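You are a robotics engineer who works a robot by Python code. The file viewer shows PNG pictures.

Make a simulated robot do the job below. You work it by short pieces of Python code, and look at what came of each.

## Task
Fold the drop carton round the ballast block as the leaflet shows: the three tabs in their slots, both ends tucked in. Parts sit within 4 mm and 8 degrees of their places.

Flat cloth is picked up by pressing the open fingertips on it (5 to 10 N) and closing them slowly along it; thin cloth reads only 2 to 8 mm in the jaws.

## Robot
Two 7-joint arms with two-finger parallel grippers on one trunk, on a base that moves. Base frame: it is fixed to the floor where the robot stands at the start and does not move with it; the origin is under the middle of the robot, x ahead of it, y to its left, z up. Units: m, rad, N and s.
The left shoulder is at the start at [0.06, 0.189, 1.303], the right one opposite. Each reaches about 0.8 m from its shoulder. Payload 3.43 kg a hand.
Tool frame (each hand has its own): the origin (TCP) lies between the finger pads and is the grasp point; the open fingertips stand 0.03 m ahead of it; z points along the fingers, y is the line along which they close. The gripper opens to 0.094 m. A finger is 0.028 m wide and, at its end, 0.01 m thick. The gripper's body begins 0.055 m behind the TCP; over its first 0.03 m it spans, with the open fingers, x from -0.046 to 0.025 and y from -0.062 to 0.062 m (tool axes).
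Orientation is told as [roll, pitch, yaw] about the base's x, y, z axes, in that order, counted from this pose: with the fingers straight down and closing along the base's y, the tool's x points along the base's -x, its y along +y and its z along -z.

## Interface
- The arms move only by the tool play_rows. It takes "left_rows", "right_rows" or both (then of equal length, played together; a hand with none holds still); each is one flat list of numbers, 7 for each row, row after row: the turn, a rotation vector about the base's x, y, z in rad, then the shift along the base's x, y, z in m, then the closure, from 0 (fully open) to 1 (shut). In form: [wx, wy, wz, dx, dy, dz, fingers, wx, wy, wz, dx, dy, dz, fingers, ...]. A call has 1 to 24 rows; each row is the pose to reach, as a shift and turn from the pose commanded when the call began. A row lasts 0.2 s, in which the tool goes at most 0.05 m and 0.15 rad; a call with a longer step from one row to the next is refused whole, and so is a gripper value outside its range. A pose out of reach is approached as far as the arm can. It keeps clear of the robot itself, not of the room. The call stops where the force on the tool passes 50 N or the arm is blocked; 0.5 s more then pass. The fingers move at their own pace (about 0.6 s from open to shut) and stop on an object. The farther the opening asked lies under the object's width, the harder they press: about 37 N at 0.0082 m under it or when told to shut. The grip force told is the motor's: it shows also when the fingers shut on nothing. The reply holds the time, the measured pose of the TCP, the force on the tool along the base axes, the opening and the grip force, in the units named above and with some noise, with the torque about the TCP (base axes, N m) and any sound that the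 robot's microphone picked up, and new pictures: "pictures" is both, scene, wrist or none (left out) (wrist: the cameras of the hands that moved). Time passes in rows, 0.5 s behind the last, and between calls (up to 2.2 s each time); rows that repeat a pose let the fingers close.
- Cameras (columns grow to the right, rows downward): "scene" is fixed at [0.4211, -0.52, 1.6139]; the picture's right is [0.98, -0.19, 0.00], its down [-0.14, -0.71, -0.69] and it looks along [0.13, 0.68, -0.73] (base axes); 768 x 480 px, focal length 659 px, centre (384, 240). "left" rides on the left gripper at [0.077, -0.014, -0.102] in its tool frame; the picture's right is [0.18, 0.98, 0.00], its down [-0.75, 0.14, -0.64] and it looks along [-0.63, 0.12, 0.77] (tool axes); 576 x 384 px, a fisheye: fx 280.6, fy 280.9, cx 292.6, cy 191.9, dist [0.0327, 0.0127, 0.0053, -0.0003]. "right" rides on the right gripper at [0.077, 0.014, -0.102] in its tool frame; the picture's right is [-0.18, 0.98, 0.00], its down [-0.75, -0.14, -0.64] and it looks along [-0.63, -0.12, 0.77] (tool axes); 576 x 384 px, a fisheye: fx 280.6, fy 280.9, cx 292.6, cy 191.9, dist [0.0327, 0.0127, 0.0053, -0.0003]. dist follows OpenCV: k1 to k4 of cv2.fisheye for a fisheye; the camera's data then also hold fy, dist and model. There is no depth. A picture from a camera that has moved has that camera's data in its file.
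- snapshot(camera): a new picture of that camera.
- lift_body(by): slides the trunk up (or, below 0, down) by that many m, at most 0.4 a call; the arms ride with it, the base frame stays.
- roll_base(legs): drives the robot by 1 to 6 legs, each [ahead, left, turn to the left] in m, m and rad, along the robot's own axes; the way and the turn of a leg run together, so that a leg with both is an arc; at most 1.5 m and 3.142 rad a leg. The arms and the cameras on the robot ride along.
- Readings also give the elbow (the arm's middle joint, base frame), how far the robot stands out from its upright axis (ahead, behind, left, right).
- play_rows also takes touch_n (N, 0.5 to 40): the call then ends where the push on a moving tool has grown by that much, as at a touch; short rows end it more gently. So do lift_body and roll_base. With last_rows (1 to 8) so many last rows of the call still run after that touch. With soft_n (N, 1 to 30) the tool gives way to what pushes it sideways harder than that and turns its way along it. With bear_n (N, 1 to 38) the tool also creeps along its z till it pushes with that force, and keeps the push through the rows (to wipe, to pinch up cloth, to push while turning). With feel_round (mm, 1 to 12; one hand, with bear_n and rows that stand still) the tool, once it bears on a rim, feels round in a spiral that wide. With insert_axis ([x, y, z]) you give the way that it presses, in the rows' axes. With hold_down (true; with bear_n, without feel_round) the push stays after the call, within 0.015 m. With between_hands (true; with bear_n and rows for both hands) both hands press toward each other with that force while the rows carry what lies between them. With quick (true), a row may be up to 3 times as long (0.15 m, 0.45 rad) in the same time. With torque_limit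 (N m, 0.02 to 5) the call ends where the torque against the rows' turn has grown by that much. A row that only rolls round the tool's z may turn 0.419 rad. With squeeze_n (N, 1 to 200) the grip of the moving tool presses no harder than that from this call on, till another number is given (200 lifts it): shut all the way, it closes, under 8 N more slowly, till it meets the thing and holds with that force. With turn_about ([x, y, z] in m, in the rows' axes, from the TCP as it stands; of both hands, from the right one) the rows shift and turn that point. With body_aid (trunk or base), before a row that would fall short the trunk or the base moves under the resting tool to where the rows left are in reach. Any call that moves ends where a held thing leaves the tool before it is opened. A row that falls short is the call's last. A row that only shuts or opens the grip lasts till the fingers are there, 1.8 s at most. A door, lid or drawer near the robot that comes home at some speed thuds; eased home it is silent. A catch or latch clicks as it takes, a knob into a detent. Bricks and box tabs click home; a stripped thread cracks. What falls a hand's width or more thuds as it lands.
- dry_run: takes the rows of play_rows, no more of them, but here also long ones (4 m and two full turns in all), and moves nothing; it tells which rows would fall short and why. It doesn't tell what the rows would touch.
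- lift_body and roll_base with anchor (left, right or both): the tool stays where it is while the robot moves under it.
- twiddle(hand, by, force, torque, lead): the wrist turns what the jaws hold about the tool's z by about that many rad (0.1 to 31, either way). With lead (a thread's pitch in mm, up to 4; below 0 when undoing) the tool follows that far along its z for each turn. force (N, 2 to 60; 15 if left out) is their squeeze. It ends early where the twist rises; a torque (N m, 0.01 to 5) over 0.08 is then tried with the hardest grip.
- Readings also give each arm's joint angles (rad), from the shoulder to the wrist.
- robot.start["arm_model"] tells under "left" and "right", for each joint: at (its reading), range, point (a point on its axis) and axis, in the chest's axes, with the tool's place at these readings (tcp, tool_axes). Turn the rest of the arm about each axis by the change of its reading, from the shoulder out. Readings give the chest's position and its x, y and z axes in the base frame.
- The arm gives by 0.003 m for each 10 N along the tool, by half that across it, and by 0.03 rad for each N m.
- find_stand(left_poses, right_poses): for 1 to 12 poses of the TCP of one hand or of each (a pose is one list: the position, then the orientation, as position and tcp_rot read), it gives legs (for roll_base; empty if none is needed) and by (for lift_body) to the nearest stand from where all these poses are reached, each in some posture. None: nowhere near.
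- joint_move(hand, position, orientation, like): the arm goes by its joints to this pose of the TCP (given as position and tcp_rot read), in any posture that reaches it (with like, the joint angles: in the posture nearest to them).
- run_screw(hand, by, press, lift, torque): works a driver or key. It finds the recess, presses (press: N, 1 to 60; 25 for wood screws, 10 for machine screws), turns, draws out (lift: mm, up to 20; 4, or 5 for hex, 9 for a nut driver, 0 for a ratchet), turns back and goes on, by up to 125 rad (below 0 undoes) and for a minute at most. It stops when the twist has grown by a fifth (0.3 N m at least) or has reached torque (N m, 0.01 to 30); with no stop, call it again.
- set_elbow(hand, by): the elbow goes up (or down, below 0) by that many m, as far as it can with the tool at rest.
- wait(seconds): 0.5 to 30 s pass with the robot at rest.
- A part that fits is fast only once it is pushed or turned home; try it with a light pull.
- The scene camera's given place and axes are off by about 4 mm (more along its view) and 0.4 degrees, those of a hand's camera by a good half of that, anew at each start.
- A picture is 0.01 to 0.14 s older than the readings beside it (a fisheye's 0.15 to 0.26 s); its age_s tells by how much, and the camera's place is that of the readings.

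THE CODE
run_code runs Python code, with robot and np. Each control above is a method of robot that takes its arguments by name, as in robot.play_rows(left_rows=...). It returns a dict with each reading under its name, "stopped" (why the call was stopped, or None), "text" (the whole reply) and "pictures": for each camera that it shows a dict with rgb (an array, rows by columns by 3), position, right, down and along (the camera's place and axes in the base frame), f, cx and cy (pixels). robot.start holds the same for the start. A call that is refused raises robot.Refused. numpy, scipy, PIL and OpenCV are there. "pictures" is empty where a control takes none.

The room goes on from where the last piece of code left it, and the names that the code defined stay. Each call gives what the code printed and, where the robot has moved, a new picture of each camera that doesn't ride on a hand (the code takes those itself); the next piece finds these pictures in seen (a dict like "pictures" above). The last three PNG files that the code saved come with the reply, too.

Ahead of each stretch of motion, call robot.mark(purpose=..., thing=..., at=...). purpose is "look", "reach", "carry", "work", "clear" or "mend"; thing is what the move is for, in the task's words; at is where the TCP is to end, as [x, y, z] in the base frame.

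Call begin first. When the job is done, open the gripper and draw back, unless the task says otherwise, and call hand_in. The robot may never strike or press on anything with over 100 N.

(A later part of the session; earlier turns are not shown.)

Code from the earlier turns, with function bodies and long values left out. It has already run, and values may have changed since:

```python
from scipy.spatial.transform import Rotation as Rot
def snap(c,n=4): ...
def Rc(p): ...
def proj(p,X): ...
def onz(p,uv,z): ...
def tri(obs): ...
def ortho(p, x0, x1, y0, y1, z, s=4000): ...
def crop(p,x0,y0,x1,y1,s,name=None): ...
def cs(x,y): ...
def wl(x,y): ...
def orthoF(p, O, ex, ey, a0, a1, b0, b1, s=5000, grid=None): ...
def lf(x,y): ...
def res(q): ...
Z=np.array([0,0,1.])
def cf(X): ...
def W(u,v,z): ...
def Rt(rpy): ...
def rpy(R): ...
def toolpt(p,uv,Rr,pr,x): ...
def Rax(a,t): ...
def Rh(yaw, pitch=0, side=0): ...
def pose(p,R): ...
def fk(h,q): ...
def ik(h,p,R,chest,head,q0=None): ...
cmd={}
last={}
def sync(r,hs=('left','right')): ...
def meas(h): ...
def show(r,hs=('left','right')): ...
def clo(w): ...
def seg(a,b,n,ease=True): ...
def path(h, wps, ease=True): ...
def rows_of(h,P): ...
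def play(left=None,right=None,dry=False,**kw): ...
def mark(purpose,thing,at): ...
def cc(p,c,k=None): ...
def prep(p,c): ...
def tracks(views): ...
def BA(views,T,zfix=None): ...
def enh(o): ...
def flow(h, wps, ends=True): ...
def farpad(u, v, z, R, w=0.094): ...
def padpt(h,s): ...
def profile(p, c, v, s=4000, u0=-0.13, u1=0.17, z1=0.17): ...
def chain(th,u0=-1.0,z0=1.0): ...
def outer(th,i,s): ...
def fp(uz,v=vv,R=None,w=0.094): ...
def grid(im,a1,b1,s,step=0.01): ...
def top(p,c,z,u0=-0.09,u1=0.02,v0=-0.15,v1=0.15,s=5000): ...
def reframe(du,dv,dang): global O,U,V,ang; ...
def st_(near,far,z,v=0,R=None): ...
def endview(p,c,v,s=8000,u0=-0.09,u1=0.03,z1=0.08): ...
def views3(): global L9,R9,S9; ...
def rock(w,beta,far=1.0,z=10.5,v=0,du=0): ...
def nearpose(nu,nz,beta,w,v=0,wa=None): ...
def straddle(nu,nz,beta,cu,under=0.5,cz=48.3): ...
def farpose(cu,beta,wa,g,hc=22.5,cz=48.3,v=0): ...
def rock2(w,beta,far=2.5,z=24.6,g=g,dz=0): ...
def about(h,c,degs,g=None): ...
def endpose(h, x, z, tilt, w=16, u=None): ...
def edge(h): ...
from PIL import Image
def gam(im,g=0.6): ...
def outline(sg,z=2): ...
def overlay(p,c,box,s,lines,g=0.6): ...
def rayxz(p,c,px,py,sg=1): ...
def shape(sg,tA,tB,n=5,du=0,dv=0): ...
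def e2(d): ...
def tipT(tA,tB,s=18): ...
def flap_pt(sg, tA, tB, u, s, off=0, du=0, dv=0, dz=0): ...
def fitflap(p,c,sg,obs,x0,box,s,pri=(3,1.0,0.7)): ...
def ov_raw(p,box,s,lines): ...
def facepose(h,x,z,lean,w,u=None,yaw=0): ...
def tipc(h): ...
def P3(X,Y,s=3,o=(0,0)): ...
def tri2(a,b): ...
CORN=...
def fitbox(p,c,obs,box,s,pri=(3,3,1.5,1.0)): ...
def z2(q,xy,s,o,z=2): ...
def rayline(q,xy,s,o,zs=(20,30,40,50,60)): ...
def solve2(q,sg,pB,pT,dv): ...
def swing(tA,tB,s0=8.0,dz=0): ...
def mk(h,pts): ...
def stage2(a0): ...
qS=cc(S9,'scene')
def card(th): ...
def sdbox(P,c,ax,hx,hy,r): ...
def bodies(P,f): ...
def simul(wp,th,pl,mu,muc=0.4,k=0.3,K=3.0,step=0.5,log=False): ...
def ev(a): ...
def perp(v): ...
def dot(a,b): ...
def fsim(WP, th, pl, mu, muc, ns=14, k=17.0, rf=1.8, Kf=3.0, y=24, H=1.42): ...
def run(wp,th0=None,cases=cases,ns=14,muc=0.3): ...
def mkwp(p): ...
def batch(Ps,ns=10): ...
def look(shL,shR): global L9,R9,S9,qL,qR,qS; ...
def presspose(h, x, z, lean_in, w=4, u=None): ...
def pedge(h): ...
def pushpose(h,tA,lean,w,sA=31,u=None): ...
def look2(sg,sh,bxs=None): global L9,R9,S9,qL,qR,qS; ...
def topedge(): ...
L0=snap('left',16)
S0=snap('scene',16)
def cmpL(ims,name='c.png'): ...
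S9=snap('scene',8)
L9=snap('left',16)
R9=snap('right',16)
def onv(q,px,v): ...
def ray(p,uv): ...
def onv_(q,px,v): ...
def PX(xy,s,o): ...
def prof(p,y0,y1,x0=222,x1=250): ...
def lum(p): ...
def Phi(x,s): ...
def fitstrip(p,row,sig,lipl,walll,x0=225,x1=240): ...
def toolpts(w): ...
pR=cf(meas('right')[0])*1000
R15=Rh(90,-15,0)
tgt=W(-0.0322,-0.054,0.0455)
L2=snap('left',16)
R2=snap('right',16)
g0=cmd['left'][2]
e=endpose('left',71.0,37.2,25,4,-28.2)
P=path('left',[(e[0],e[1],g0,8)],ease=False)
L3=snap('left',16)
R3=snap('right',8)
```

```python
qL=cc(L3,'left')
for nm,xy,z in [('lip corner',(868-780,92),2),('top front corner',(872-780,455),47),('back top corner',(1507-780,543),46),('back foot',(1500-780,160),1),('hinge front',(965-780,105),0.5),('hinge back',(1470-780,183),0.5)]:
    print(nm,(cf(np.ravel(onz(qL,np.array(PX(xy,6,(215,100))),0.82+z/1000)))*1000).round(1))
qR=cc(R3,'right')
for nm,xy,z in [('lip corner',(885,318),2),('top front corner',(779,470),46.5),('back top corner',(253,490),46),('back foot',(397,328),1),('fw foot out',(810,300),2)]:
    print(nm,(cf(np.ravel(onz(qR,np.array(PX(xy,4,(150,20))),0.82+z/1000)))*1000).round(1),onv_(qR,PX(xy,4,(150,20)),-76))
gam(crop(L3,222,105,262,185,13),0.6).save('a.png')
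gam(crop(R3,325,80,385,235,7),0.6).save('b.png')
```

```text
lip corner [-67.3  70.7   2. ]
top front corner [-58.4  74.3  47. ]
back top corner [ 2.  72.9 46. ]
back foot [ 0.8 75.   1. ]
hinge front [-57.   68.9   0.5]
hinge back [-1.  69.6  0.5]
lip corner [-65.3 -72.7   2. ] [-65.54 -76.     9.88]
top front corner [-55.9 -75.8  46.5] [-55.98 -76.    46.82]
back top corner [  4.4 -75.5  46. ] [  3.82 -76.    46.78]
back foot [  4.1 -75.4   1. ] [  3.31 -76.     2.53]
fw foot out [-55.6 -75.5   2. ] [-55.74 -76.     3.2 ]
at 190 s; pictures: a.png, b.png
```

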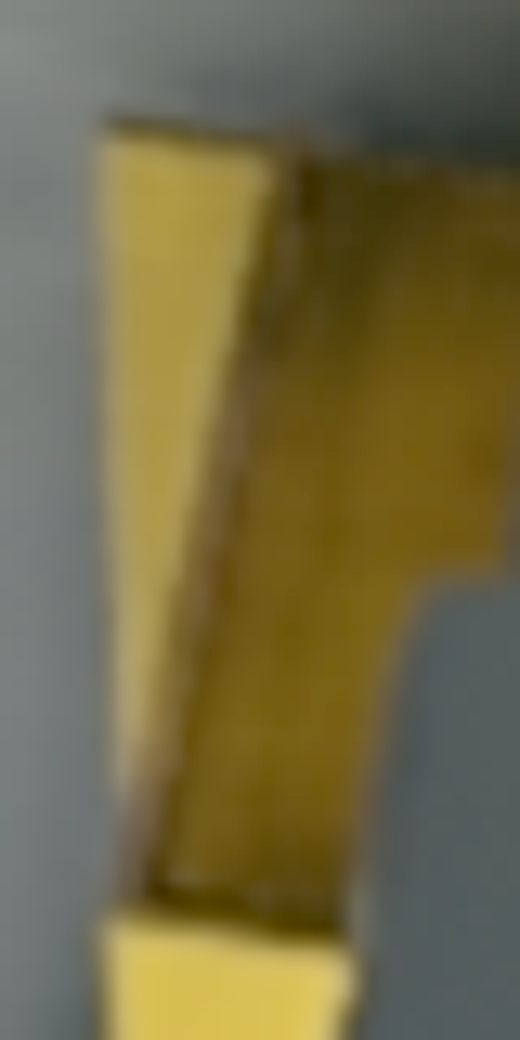

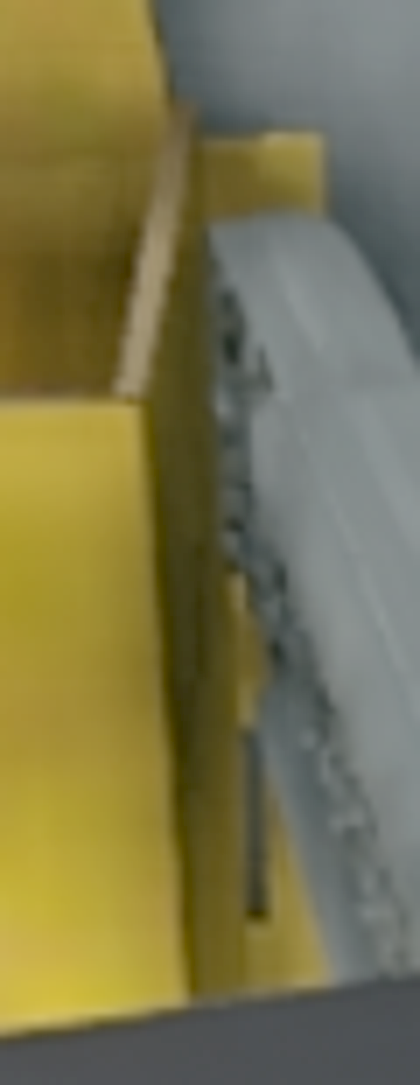

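```python
e=endpose('left',68.3,37.0,25,4,-28.2)
mark('work','left end flap (press home)',e[0])
r=play(left=path('left',[(e[0],e[1],g0,3)],ease=False),touch_n=6)
print(edge('left'));print(r['text'])
L4=snap('left',16)
Image.fromarray(np.hstack([np.array(gam(crop(p,215,95,345,230,6),0.6)) for p in (L3,L4)])).save('b.png')
```

```text
t 190.4 stopped: None
  > left joints allow a turn about the tool's z of: [0.873, -5.934]
  > stops so far: 1, the hardest at 53 N
  left uvz mm [-29.8  96.6  59.2] err [-1.6  2.9  0.9] [ 0.1 -0.1 -0. ] F [-0.2  5.2  0. ] M [ 0.12 -0.01 -0.01] w 0.0048 gf 0.0
  right uvz mm [-31.9 -54.2  46.6] err [ 0.3 -0.2  1.1] [0.2 0.2 0.1] F [ 1.3 -2.8  1.7] M [-0.01  0.03  0.03] w 0.0682 gf 22.3
u -29.8 x 71.3 z 37.9 tilt 24.9
time: 190.4
left_position: [0.5083, 0.0761, 0.8792]
left_tcp_rot: [0.001, -0.435, -1.346]
left_force: [-1.4, 5.0, 0.0]
left_moment: [0.12, 0.02, -0.01]
left_width: 0.0048
left_gripper_force: 0.0
left_joint angles: [-0.23, 0.579, 0.833, 1.527, 1.321, 0.442, -2.665]
left_elbow: [0.4028, 0.1567, 1.3229]
right_position: [0.54, -0.0714, 0.8666]
right_tcp_rot: [-0.259, -0.003, 1.799]
right_force: [1.9, -2.4, 1.7]
right_moment: [-0.02, 0.03, 0.03]
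right_width: 0.0682
right_gripper_force: 22.3
right_joint angles: [-0.25, 0.007, 1.627, 1.208, -0.997, 0.086, -0.288]
right_elbow: [0.3892, -0.1408, 1.3145]
left joints allow a turn about the tool's z of: [0.873, -5.934]
trunk travel left (down, up): [-0.773, 0.217]
robot x, y, heading: [0.1416, -0.0552, 0.275]
stands out: [0.441, 0.255, 0.268, 0.268]
chest position: [0.1463, -0.0537, 1.2002]
chest axes: [[0.9622, 0.2725, -0.0012], [-0.2725, 0.9622, -0.0001], [0.0012, 0.0004, 1.0]]
stops so far: 1, the hardest at 53 N
at 190 s; pictures: scene, b.png
```

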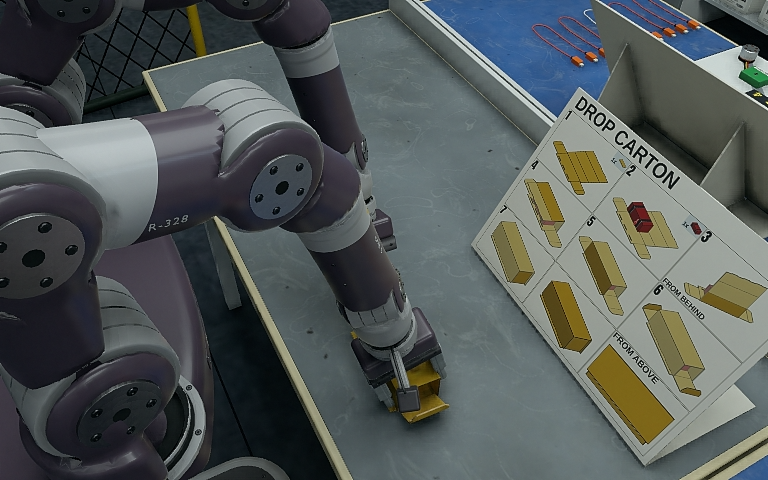

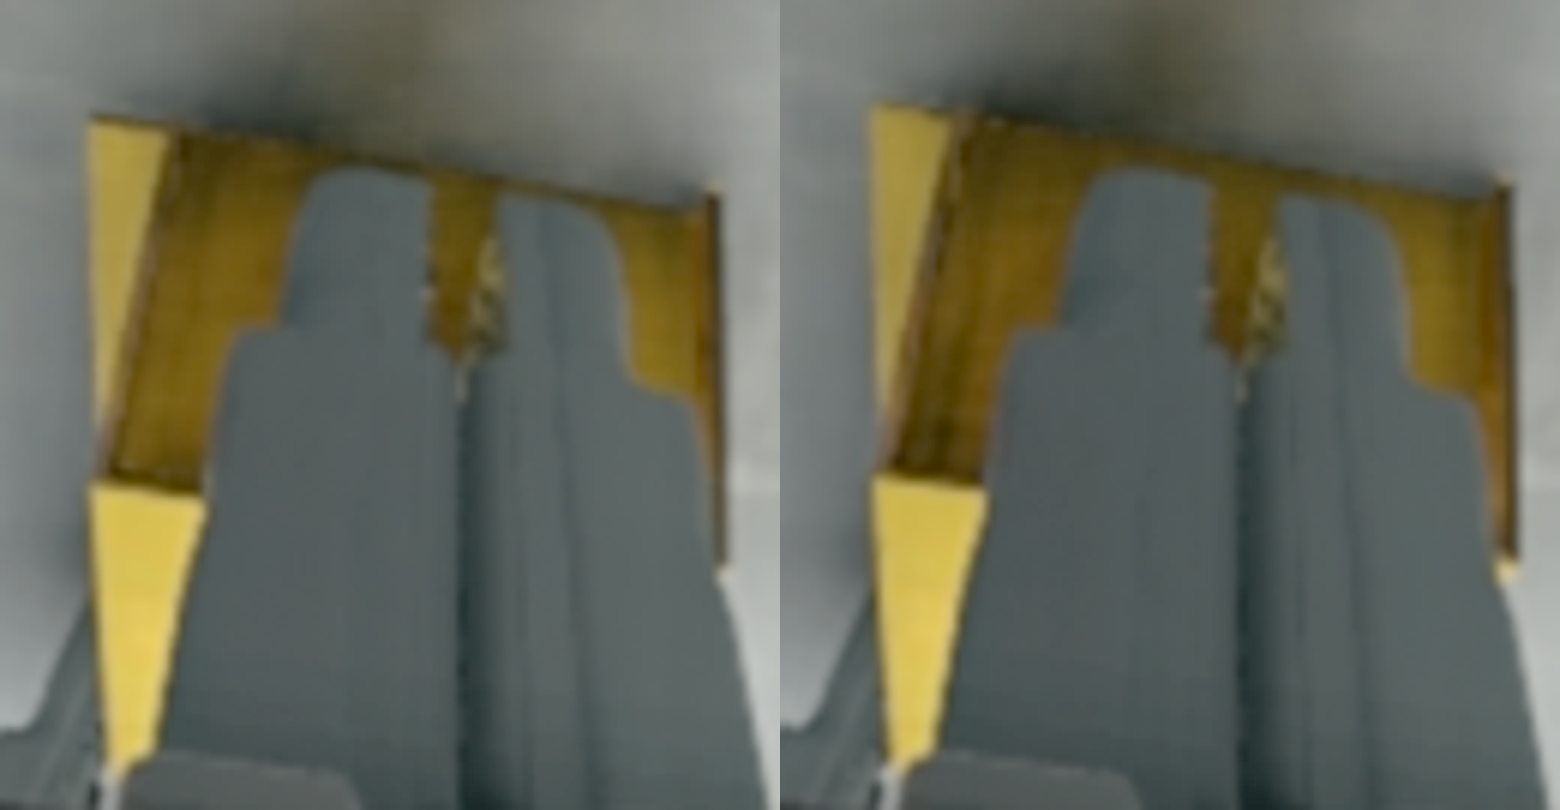

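```python
sync(last,['left'])
def E(h,x,z,l,w,n,u=None): e=endpose(h,x,z,l,w,u);return (e[0],e[1],e[2],n)
def Pp(h,x,z,l,w,n,u=None): e=presspose(h,x,z,l,w,u);return (e[0],e[1],e[2],n)
PR=flow('right',[(None,None,None,1),(cmd['right'][0]+0.001*Z,None,clo(0.084),2),E('right',78,29,14,88,4,-27.5),E('right',119,29,39,84,4,-27.5),E('right',118,26,43,32,3,-27.5)])
PL=flow('left',[E('left',79,39,25,4,2),E('left',78,66,16,4,4),Pp('left',0,78,8,4,4),Pp('left',58,76,4,4,4)])
play(left=PL,right=PR,dry=True)
```

```text
max step 0.0167 0.134 rows 14
max step 0.036 0.052 rows 14
every row is in reach
at 190 s; pictures: scene
```

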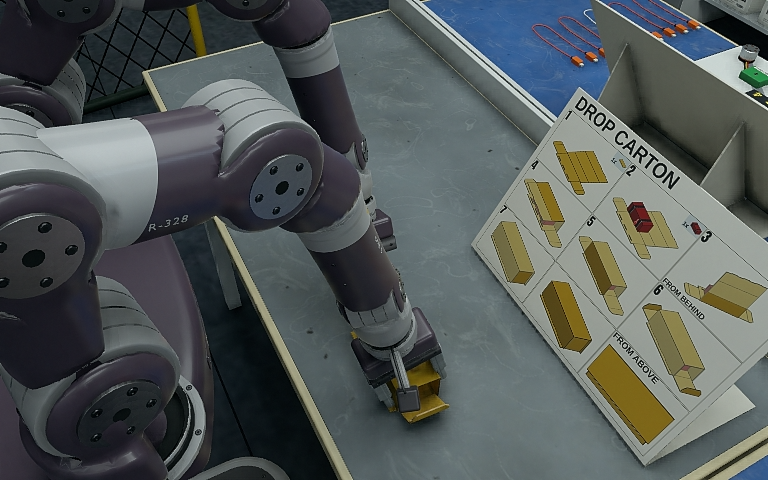

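```python
mark('clear','carton (left end flap and tube)',PL[5][0])
r=play(left=PL[:6],right=PR[:6])
L5=snap('left',16);R5=snap('right',16);S5=snap('scene',8)
gam(crop(L5,200,80,360,230,7),0.6).save('a.png')
gam(crop(R5,170,40,420,260,4),0.65).save('b.png')
print(edge('left'),edge('right'))
```

```text
t 193.2 stopped: None
  > left joints allow a turn about the tool's z of: [1.222, -5.585]
  > right joints allow a turn about the tool's z of: [3.491, -4.189]
  > stops so far: 1, the hardest at 53 N
  left uvz mm [-28.5  96.7  90.2] err [ 0.9 -3.  -0.8] [-0.4 -0.2  0.1] F [-1.5 -0.5  0.2] M [0.03 0.01 0.  ] w 0.0048 gf 0.1
  right uvz mm [-26.7 -84.5  53.6] err [1.9 0.7 0. ] [ 0.4 -0.1 -0.2] F [-0.5 -0.6 -0.1] M [-0.02  0.   -0.02] w 0.088 gf 0.0
u -28.4 x 74.8 z 65.4 tilt 16.4 u -25.0 x 65.5 z 26.5 tilt 10.0
at 193 s; pictures: scene, a.png, b.png
```

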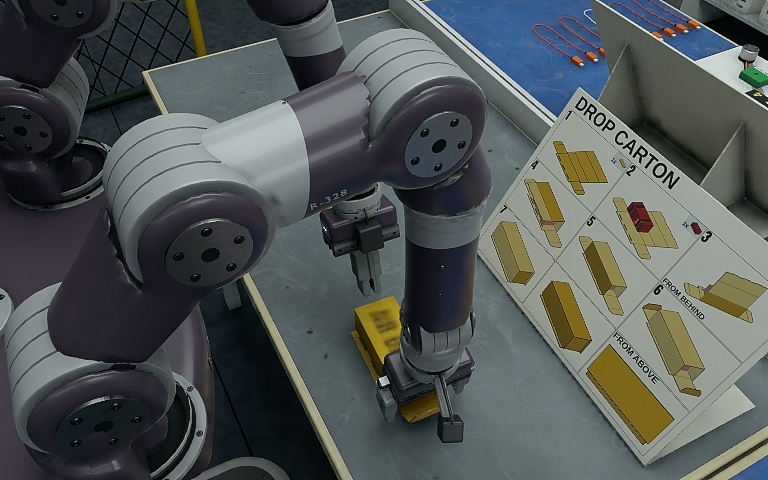

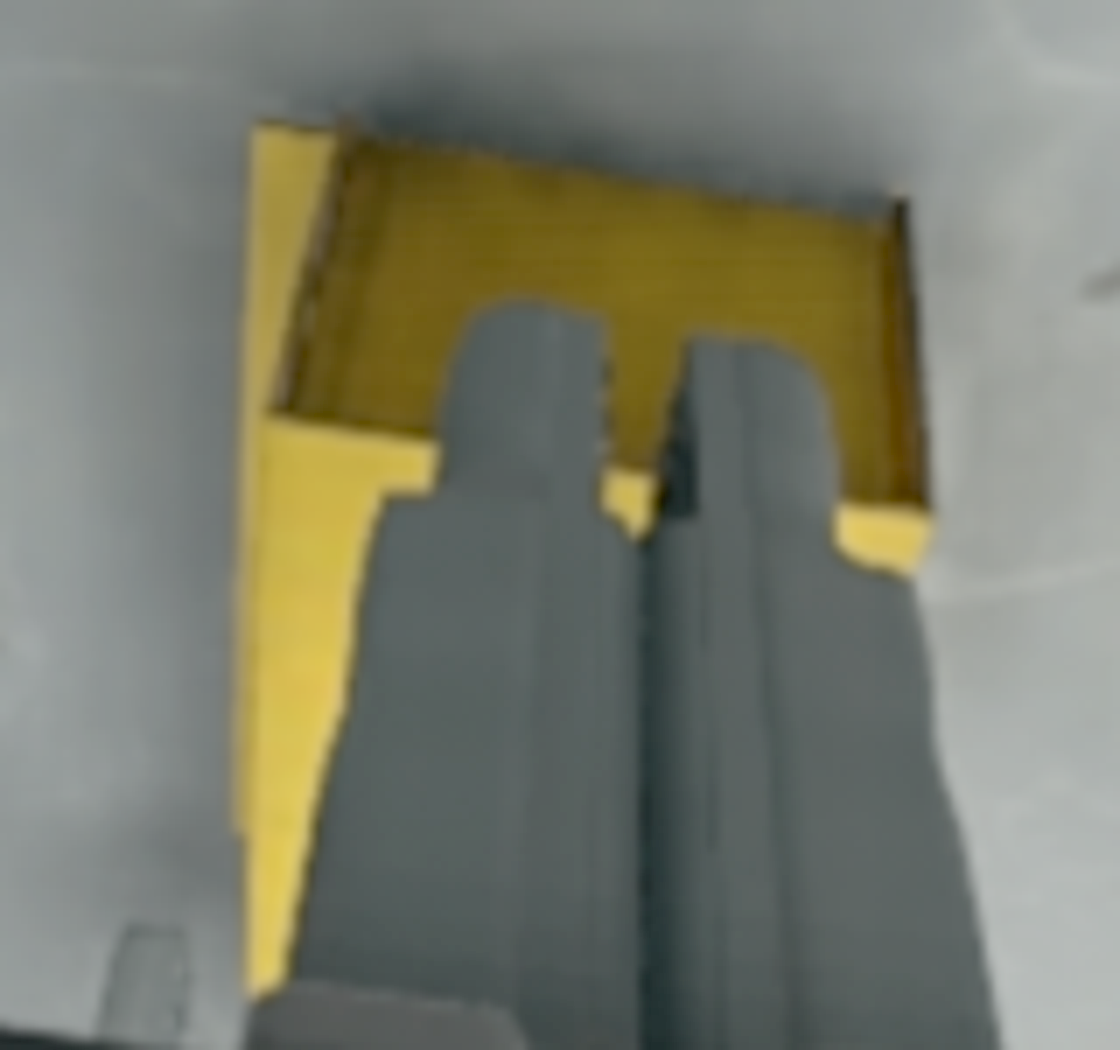

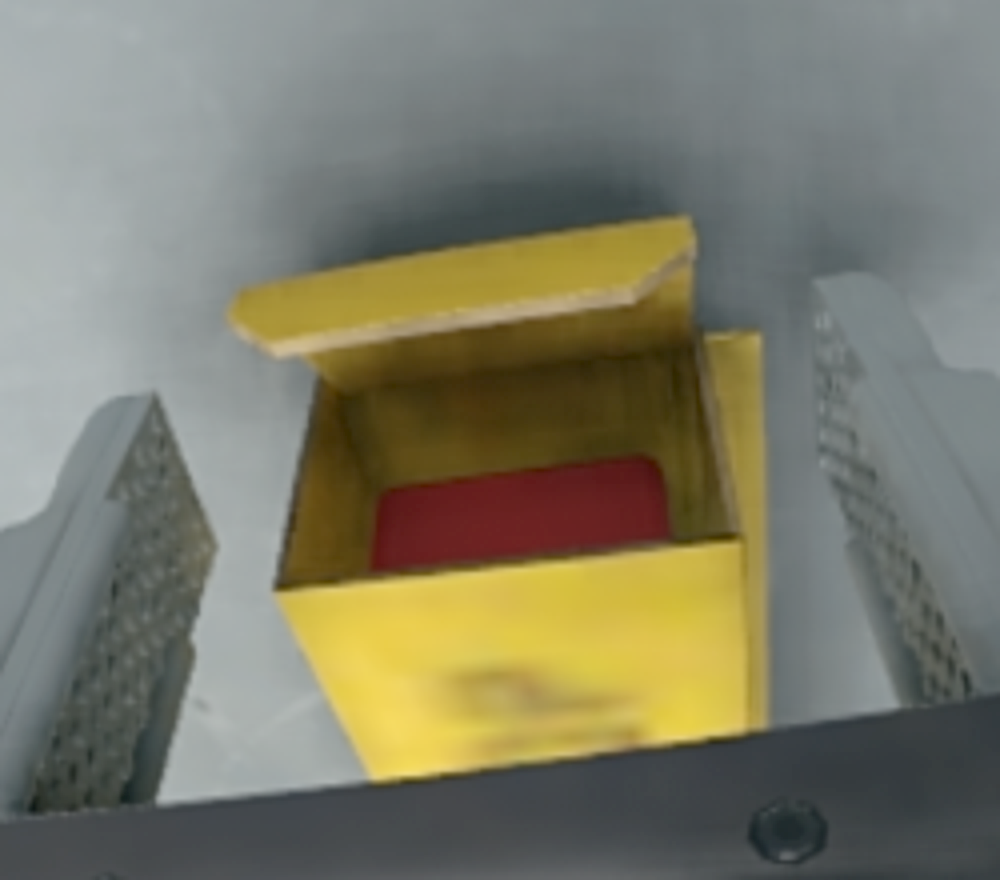

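```python
qR=cc(R5,'right');qL=cc(L5,'left')
print('camR',cf(qR['position'])*1000,'camL',cf(qL['position'])*1000)
def zz(q,xy,s,o,z): return (cf(np.ravel(onz(q,np.array(PX(xy,s,o)),0.82+z/1000)))*1000).round(1)
for nm,xy,z in [('lip corner',(760,333),2),('top front corner',(741,541),46.5),('back top corner',(276,590),46.5),('back foot',(317,378),1),('fw foot out',(703,335),2),('block back',(378,492),2),('block front',(660,455),2),('hinge back',(340,393),2)]:
    print('R',nm,zz(qR,xy,4,(170,40),z))
for nm,xy,z in [('lip corner',(253,128),2),('top front corner',(268,415),46.5),('back top corner',(935,513),46.5),('back foot',(908,195),1),('fw foot out',(340,122),2),('hinge front',(365,135),0.5),('hinge back',(880,218),0.5)]:
    print('L',nm,zz(qL,xy,7,(200,80),z))
gam(crop(R5,320,85,375,185,11),0.55).save('a.png')
gam(crop(R5,220,100,290,195,11),0.55).save('b.png')
Image.fromarray(np.hstack([np.array(gam(crop(L5,230,92,265,147,16),0.5)),np.array(gam(crop(L5,305,102,340,157,16),0.5))])).save('c.png')
```

```text
camR [ -46.9160392  -179.44216953  139.49052825] camL [-42.70722631 201.42946213 166.43148831]
R lip corner [-66.  -73.9   2. ]
R top front corner [-56.9 -76.7  46.5]
R back top corner [  2.5 -77.7  46.5]
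R back foot [  3.2 -76.1   1. ]
R fw foot out [-57.3 -74.7   2. ]
R block back [ -0.1 -50.7   2. ]
R block front [-48.6 -51.    2. ]
R hinge back [  0.1 -73.2   2. ]
L lip corner [-68.1  70.8   2. ]
L top front corner [-58.8  74.6  46.5]
L back top corner [ 1.5 75.3 46.5]
L back foot [ 1.  75.3  1. ]
L fw foot out [-59.   73.1   2. ]
L hinge front [-56.4  70.7   0.5]
L hinge back [-0.9 71.2  0.5]
at 193 s; pictures: a.png, b.png, c.png
```

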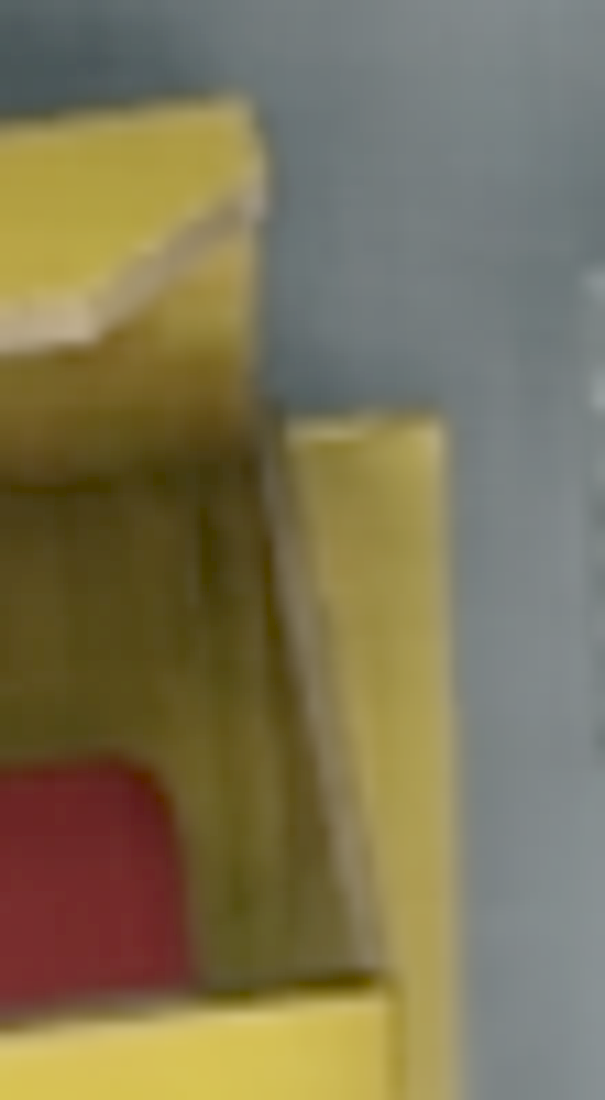

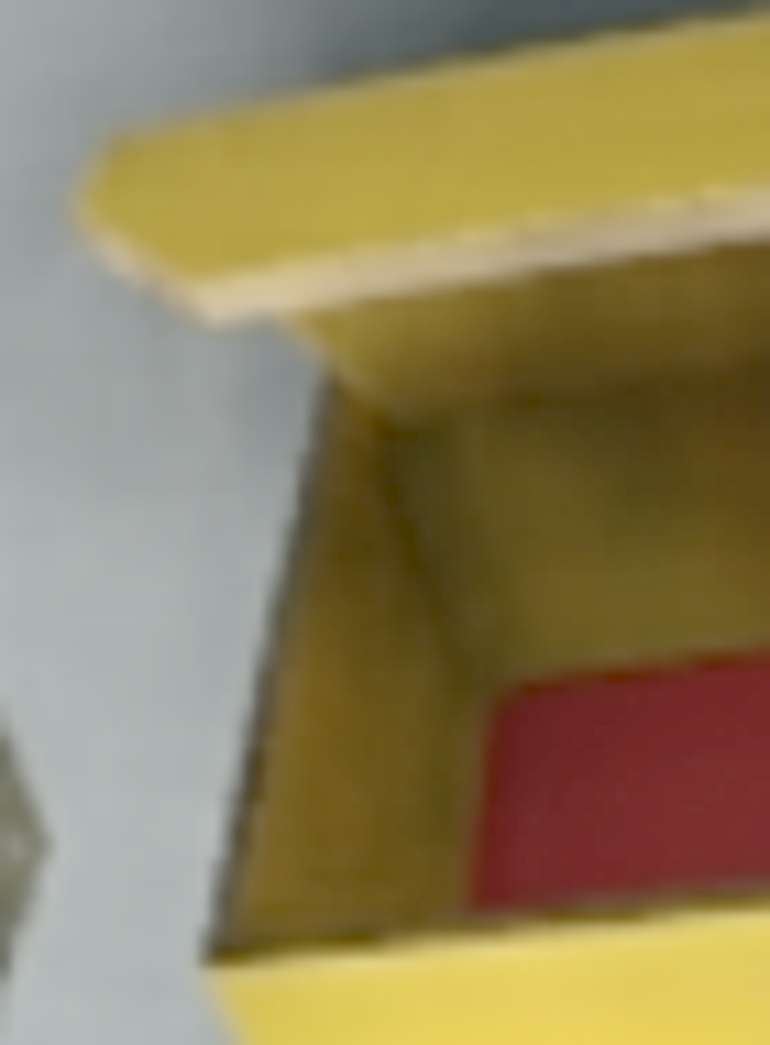

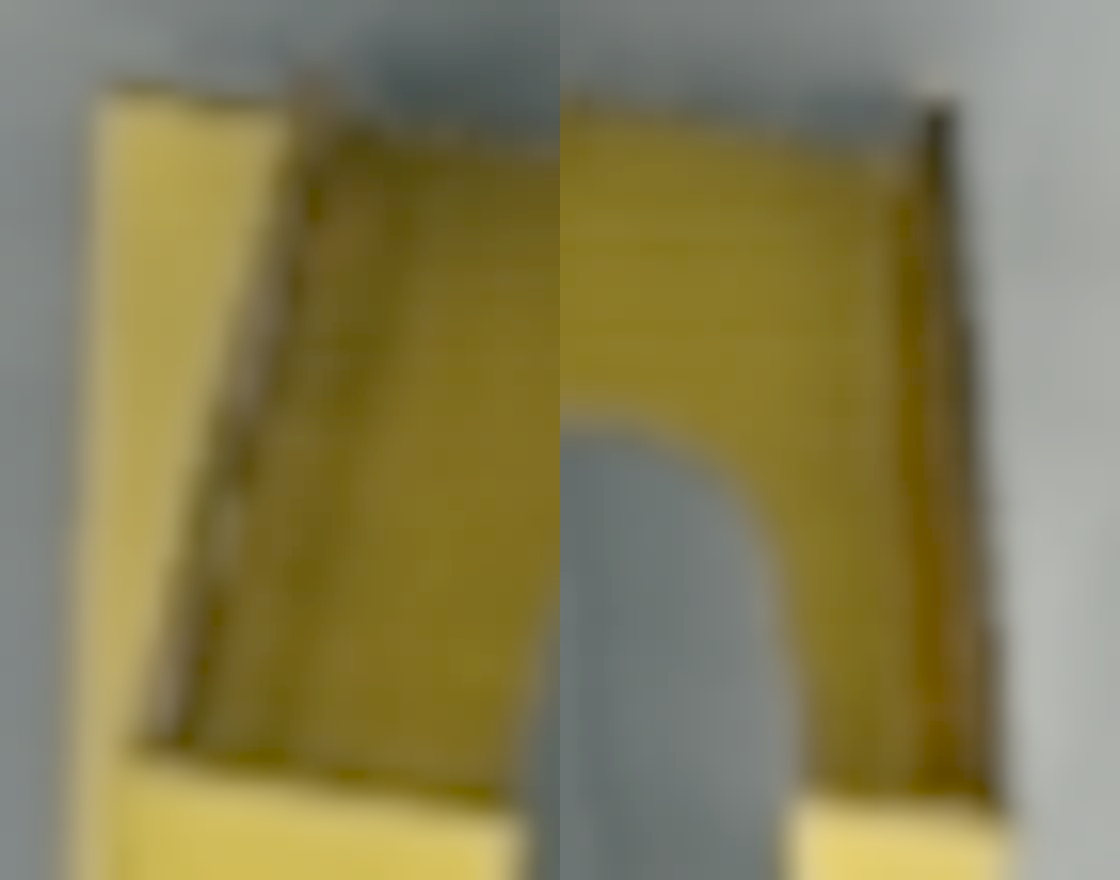

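```python
oa=(320,85);ob=(220,100)
print('block bottom edge',zz(qR,(110,753),11,oa,1.6),zz(qR,(20,764),11,oa,1.6),zz(qR,(560,679),11,ob,1.6),zz(qR,(740,653),11,ob,1.6))
for nm,xy,o in [('front sil',(178,830),oa),('front sil',(199,975),oa),('back sil',(487,760),ob),('back sil',(471,895),ob)]:
    print(nm,onv_(qR,PX(xy,11,o),-49.5),onv_(qR,PX(xy,11,o),-50.5))
print('flap edges at hinge',zz(qR,(252,450),11,oa,1.6),zz(qR,(390,420),11,ob,1.6))
print('back wall/floor line',zz(qR,(440,590),11,ob,1.6),zz(qR,(470,670),11,ob,1.6))
print('lip edge',zz(qR,(447,425),11,oa,1.6),zz(qR,(455,700),11,oa,1.6),zz(qR,(465,1050),11,oa,1.6))
print('wall foot/lip',zz(qR,(288,440),11,oa,1.6))
print('top corners',zz(qR,(388,988),11,oa,46.5),zz(qR,(203,968),11,ob,46.5))
# the block in early pictures
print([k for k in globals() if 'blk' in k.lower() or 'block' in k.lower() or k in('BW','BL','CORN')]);print(CORN)
gam(crop(S0,520,100,720,460,3),0.8).save('a.png')
gam(crop(S5,600,185,680,250,12),0.8).save('b.png')
```

```text
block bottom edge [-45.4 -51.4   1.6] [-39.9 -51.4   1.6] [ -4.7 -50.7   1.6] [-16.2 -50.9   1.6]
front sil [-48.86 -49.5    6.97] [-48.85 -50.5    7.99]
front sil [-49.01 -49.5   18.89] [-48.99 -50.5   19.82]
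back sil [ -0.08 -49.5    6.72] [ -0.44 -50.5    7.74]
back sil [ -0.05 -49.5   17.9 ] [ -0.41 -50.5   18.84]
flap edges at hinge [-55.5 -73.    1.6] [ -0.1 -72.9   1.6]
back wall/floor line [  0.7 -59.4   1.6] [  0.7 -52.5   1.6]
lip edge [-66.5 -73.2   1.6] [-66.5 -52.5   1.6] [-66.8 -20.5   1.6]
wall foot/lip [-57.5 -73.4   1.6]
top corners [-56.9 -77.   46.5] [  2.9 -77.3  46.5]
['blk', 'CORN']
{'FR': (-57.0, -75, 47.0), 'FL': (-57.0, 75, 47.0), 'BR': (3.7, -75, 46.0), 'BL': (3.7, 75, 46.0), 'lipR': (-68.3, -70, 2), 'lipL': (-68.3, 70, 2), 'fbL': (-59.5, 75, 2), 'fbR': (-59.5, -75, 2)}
at 193 s; pictures: a.png, b.png
```

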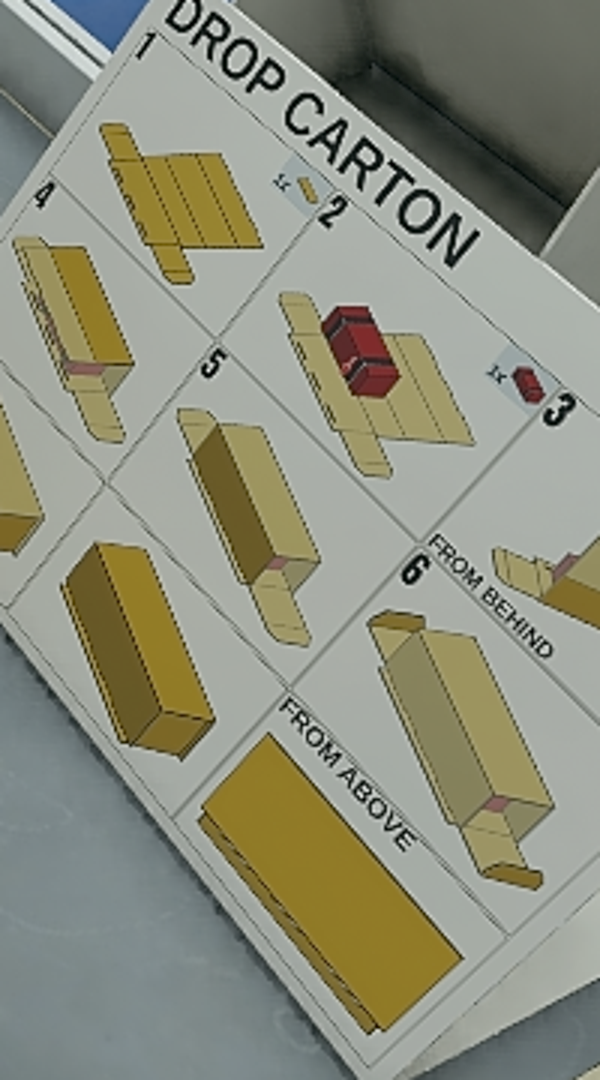

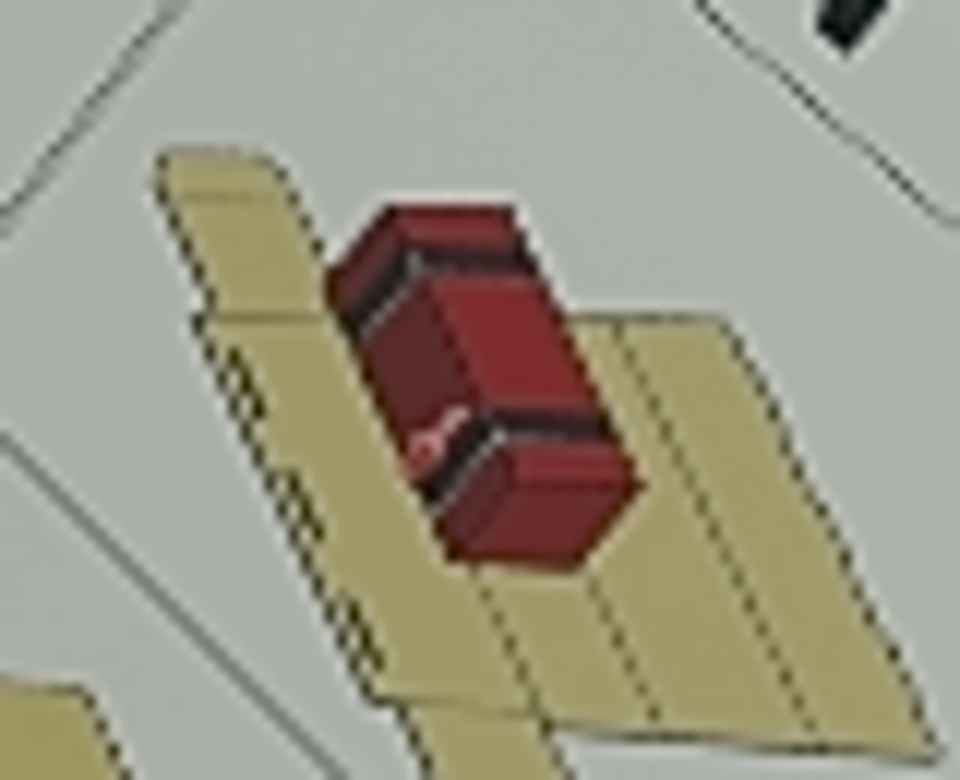

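```python
obs=[((-28,43.01,0.8),(688,216)),((28,43.01,0.8),(240,292)),((-28,51,0.8),(695,248)),((28,51,0.8),(230,314)),((-20,61,0.8),(632,291)),((20,61,0.8),(272,346)),((28,0,-0.8),(340,393))]
x=fitflap(R5,'right',-1,obs,(33,55),(170,40),4,pri=(3,2.0,0.7))
print(np.array([71,1.])+43*e2(x[0]),tipT(x[0],x[1]))
sync(last)
PR=flow('right',[E('right',92,30,22,88,2,-28),E('right',120,29,39,84,3,-28),E('right',117,26,43,32,3,-28)])
PL=flow('left',[Pp('left',-10,78,9,4,3),Pp('left',62,74,4,4,5)])
play(left=PL,right=PR,dry=True)
```

```text
tA,tB,du,dv,dz [33.1 48.3  2.1 -0.4 -1.7] +- [0.6 1.3 0.1 0.4 0.4] res [ 0.6  0.7  0.3 -1.4  0.8 -1.6 -1.8  1.6  0.1  0.1 -0.5  0.3  0.7  1.2  0.7 -0.2 -2.5]
[107.02349389  24.47994651] [109.71092732  42.27819647]
max step 0.017 0.113 rows 8
max step 0.0384 0.051 rows 8
every row is in reach
at 193 s; pictures: scene
```

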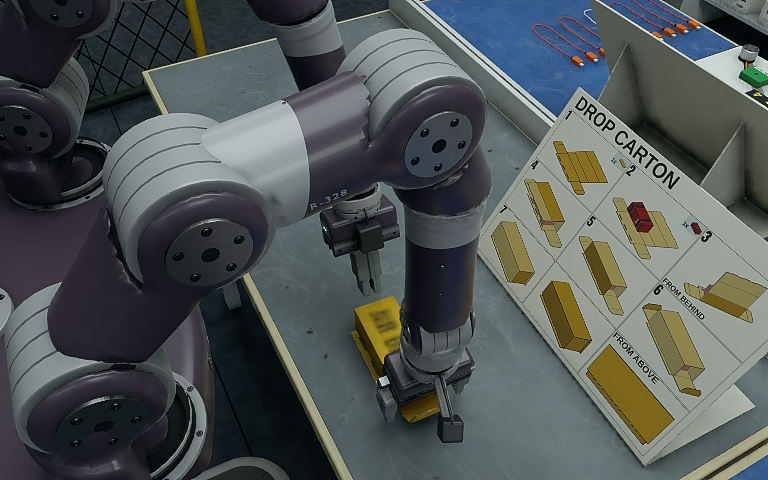

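```python
mark('reach','right end flap and its tongue',PR[-1][0])
r=play(left=PL,right=PR)
print(edge('right'),pedge('left'))
look2(-1,(33,50))
```

```text
t 195.9 stopped: None
  > left joints allow a turn about the tool's z of: [1.92, -3.84]
  > right joints allow a turn about the tool's z of: [2.967, -3.142]
  > stops so far: 1, the hardest at 53 N
  left uvz mm [-29.1 -73.1 104.8] err [ 0.3  0.8 -0.1] [ 0.2 -0.1  0. ] F [ 0.3 -0.3  0.4] M [-0.01 -0.01  0.02] w 0.0048 gf 0.0
  right uvz mm [ -29.5 -147.8   38.2] err [-1.5 -0.1 -0.2] [ 0.2 -0.3  0. ] F [-0.1 -1.2  0.3] M [-0.02 -0.02  0.01] w 0.0323 gf 0.1
u -29.5 x 117.0 z 25.9 tilt 43.2 plate u -29.0 x 61.1 z 73.9 lean_in 3.8
at 196 s; pictures: scene, c.png, a.png
```

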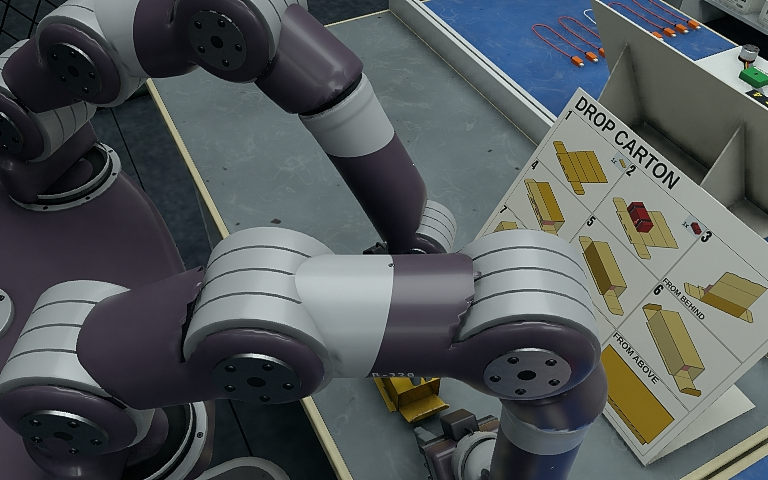

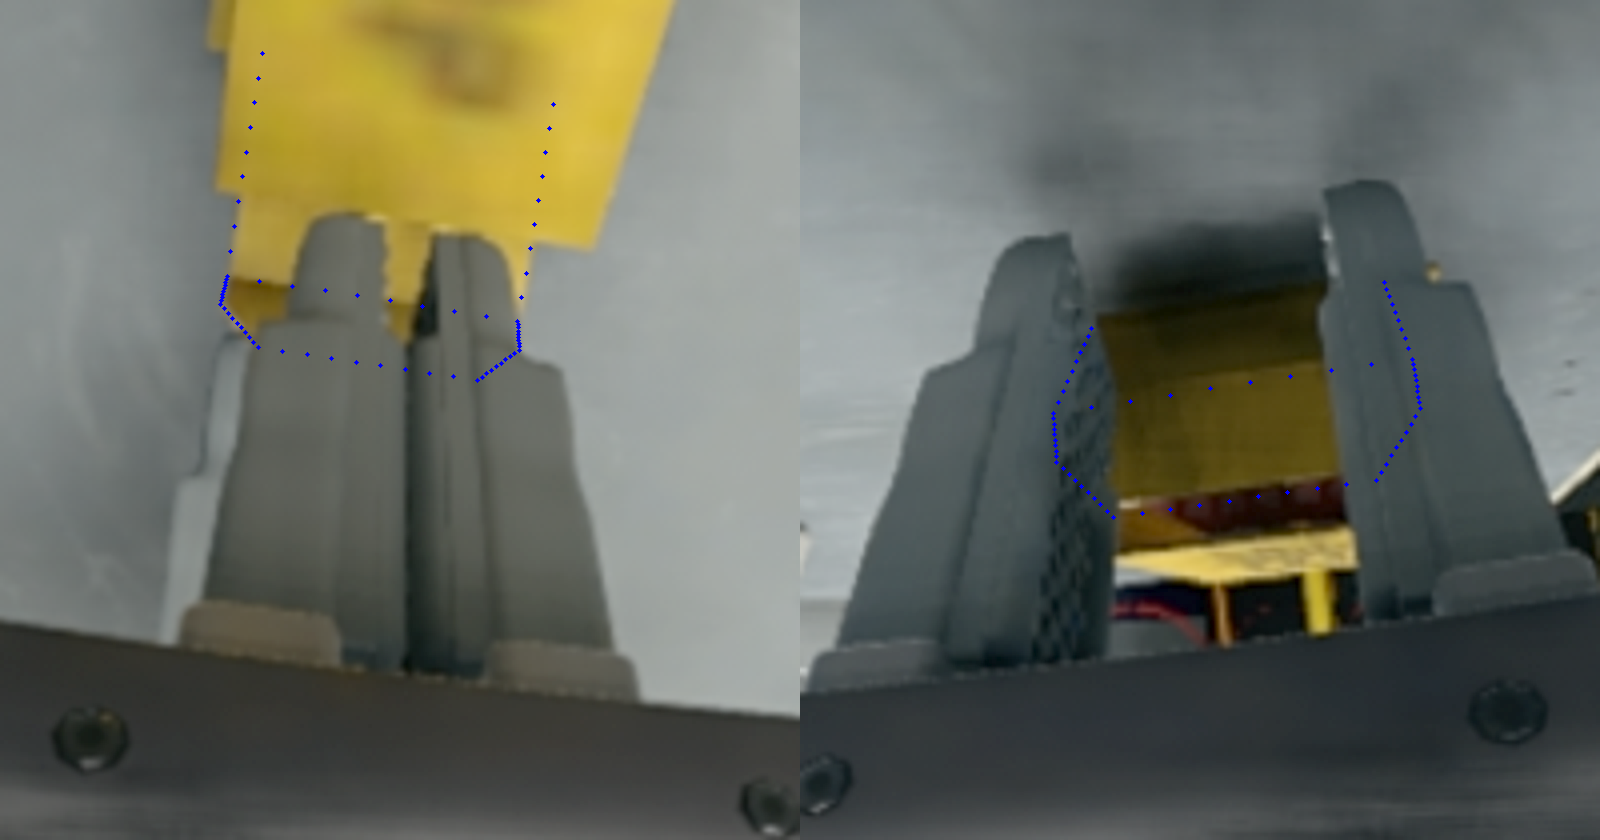

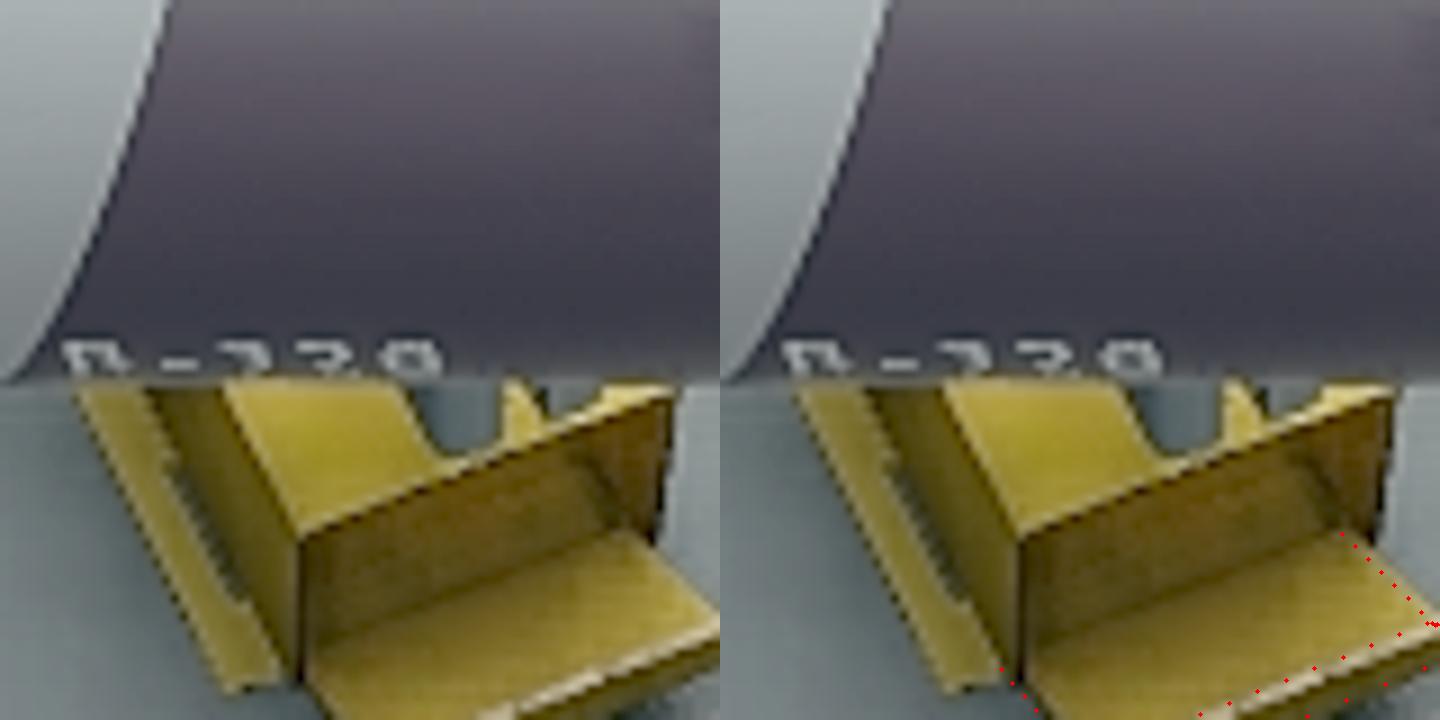

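```python
print(zz(qL,(218,189),4,(190,70),46.5),zz(qL,(595,248),4,(190,70),46.5),zz(qL,(208,48),4,(190,70),1.6))
sync(last)
def Q(h,tA,l,w,n,sA=31,dz=0,dx=0,u=None):
    q=np.array([71,1.])+sA*e2(tA)+0.5*e2(tA-90);return E(h,q[0]+dx,q[1]+dz,l,w,n,u)
PR=flow('right',[E('right',110,20.5,40,32,2,-28),E('right',102,21.0,41,32,2,-28),E('right',96,23.5,45,32,2,-28),Q('right',55,48,32,2,dz=-1,u=-28),Q('right',62,48,32,2,dz=-1,u=-28)])
PL=flow('left',[Pp('left',72,70,4,4,6),Pp('left',77,63,4,4,4)])
mark('work','right end flap (raise)',PR[-1][0])
r=play(left=PL,right=PR)
print(edge('right'),pedge('left'))
def look3(sh,dv=0):
    global L9,R9,S9,qL,qR,qS
    L9=snap('left',8);R9=snap('right',8);S9=snap('scene',8);qL=cc(L9,'left');qR=cc(R9,'right');qS=cc(S9,'scene')
    s=shape(-1,*sh,dv=dv)
    Image.fromarray(np.hstack([overlay(L9,'left',(220,60,370,210),5,[(s,(0,0,255))],0.7),overlay(R9,'right',(220,100,370,250),5,[([(a+1.5,b,c-1.3) for a,b,c in s],(0,0,255))],0.6)])).save('c.png')
    bx=(368,355,448,430)
    Image.fromarray(np.hstack([overlay(S9,'scene',bx,9,[]),overlay(S9,'scene',bx,9,[(s,(255,0,0))])])).save('a.png')
look3((62,50))
```

```text
[-58.6 -76.2  46.5] [  2.6 -75.6  46.5] [-67.9 -71.2   1.6]
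max step 0.0047 0.04 rows 10
max step 0.0024 0.001 rows 10
t 198.1 stopped: None
  > left joints allow a turn about the tool's z of: [2.094, -3.84]
  > right joints allow a turn about the tool's z of: [2.967, -3.142]
  > stops so far: 1, the hardest at 53 N
  left uvz mm [-30.1 -88.7  91.9] err [-0.7  0.1 -2. ] [-0.2  0.3 -0.1] F [-0.2 -0.2  0.2] M [-0.02 -0.02  0.04] w 0.0048 gf 0.0
  right uvz mm [ -27.3 -118.6   36.4] err [ 0.7 -1.  -0.4] [-0.4  0.1 -0.3] F [ 0.1  0.7 -0.7] M [0.   0.01 0.01] w 0.0323 gf 0.1
u -27.2 x 87.0 z 26.5 tilt 47.6 plate u -30.3 x 77.0 z 60.9 lean_in 4.2
at 198 s; pictures: scene, c.png, a.png
```

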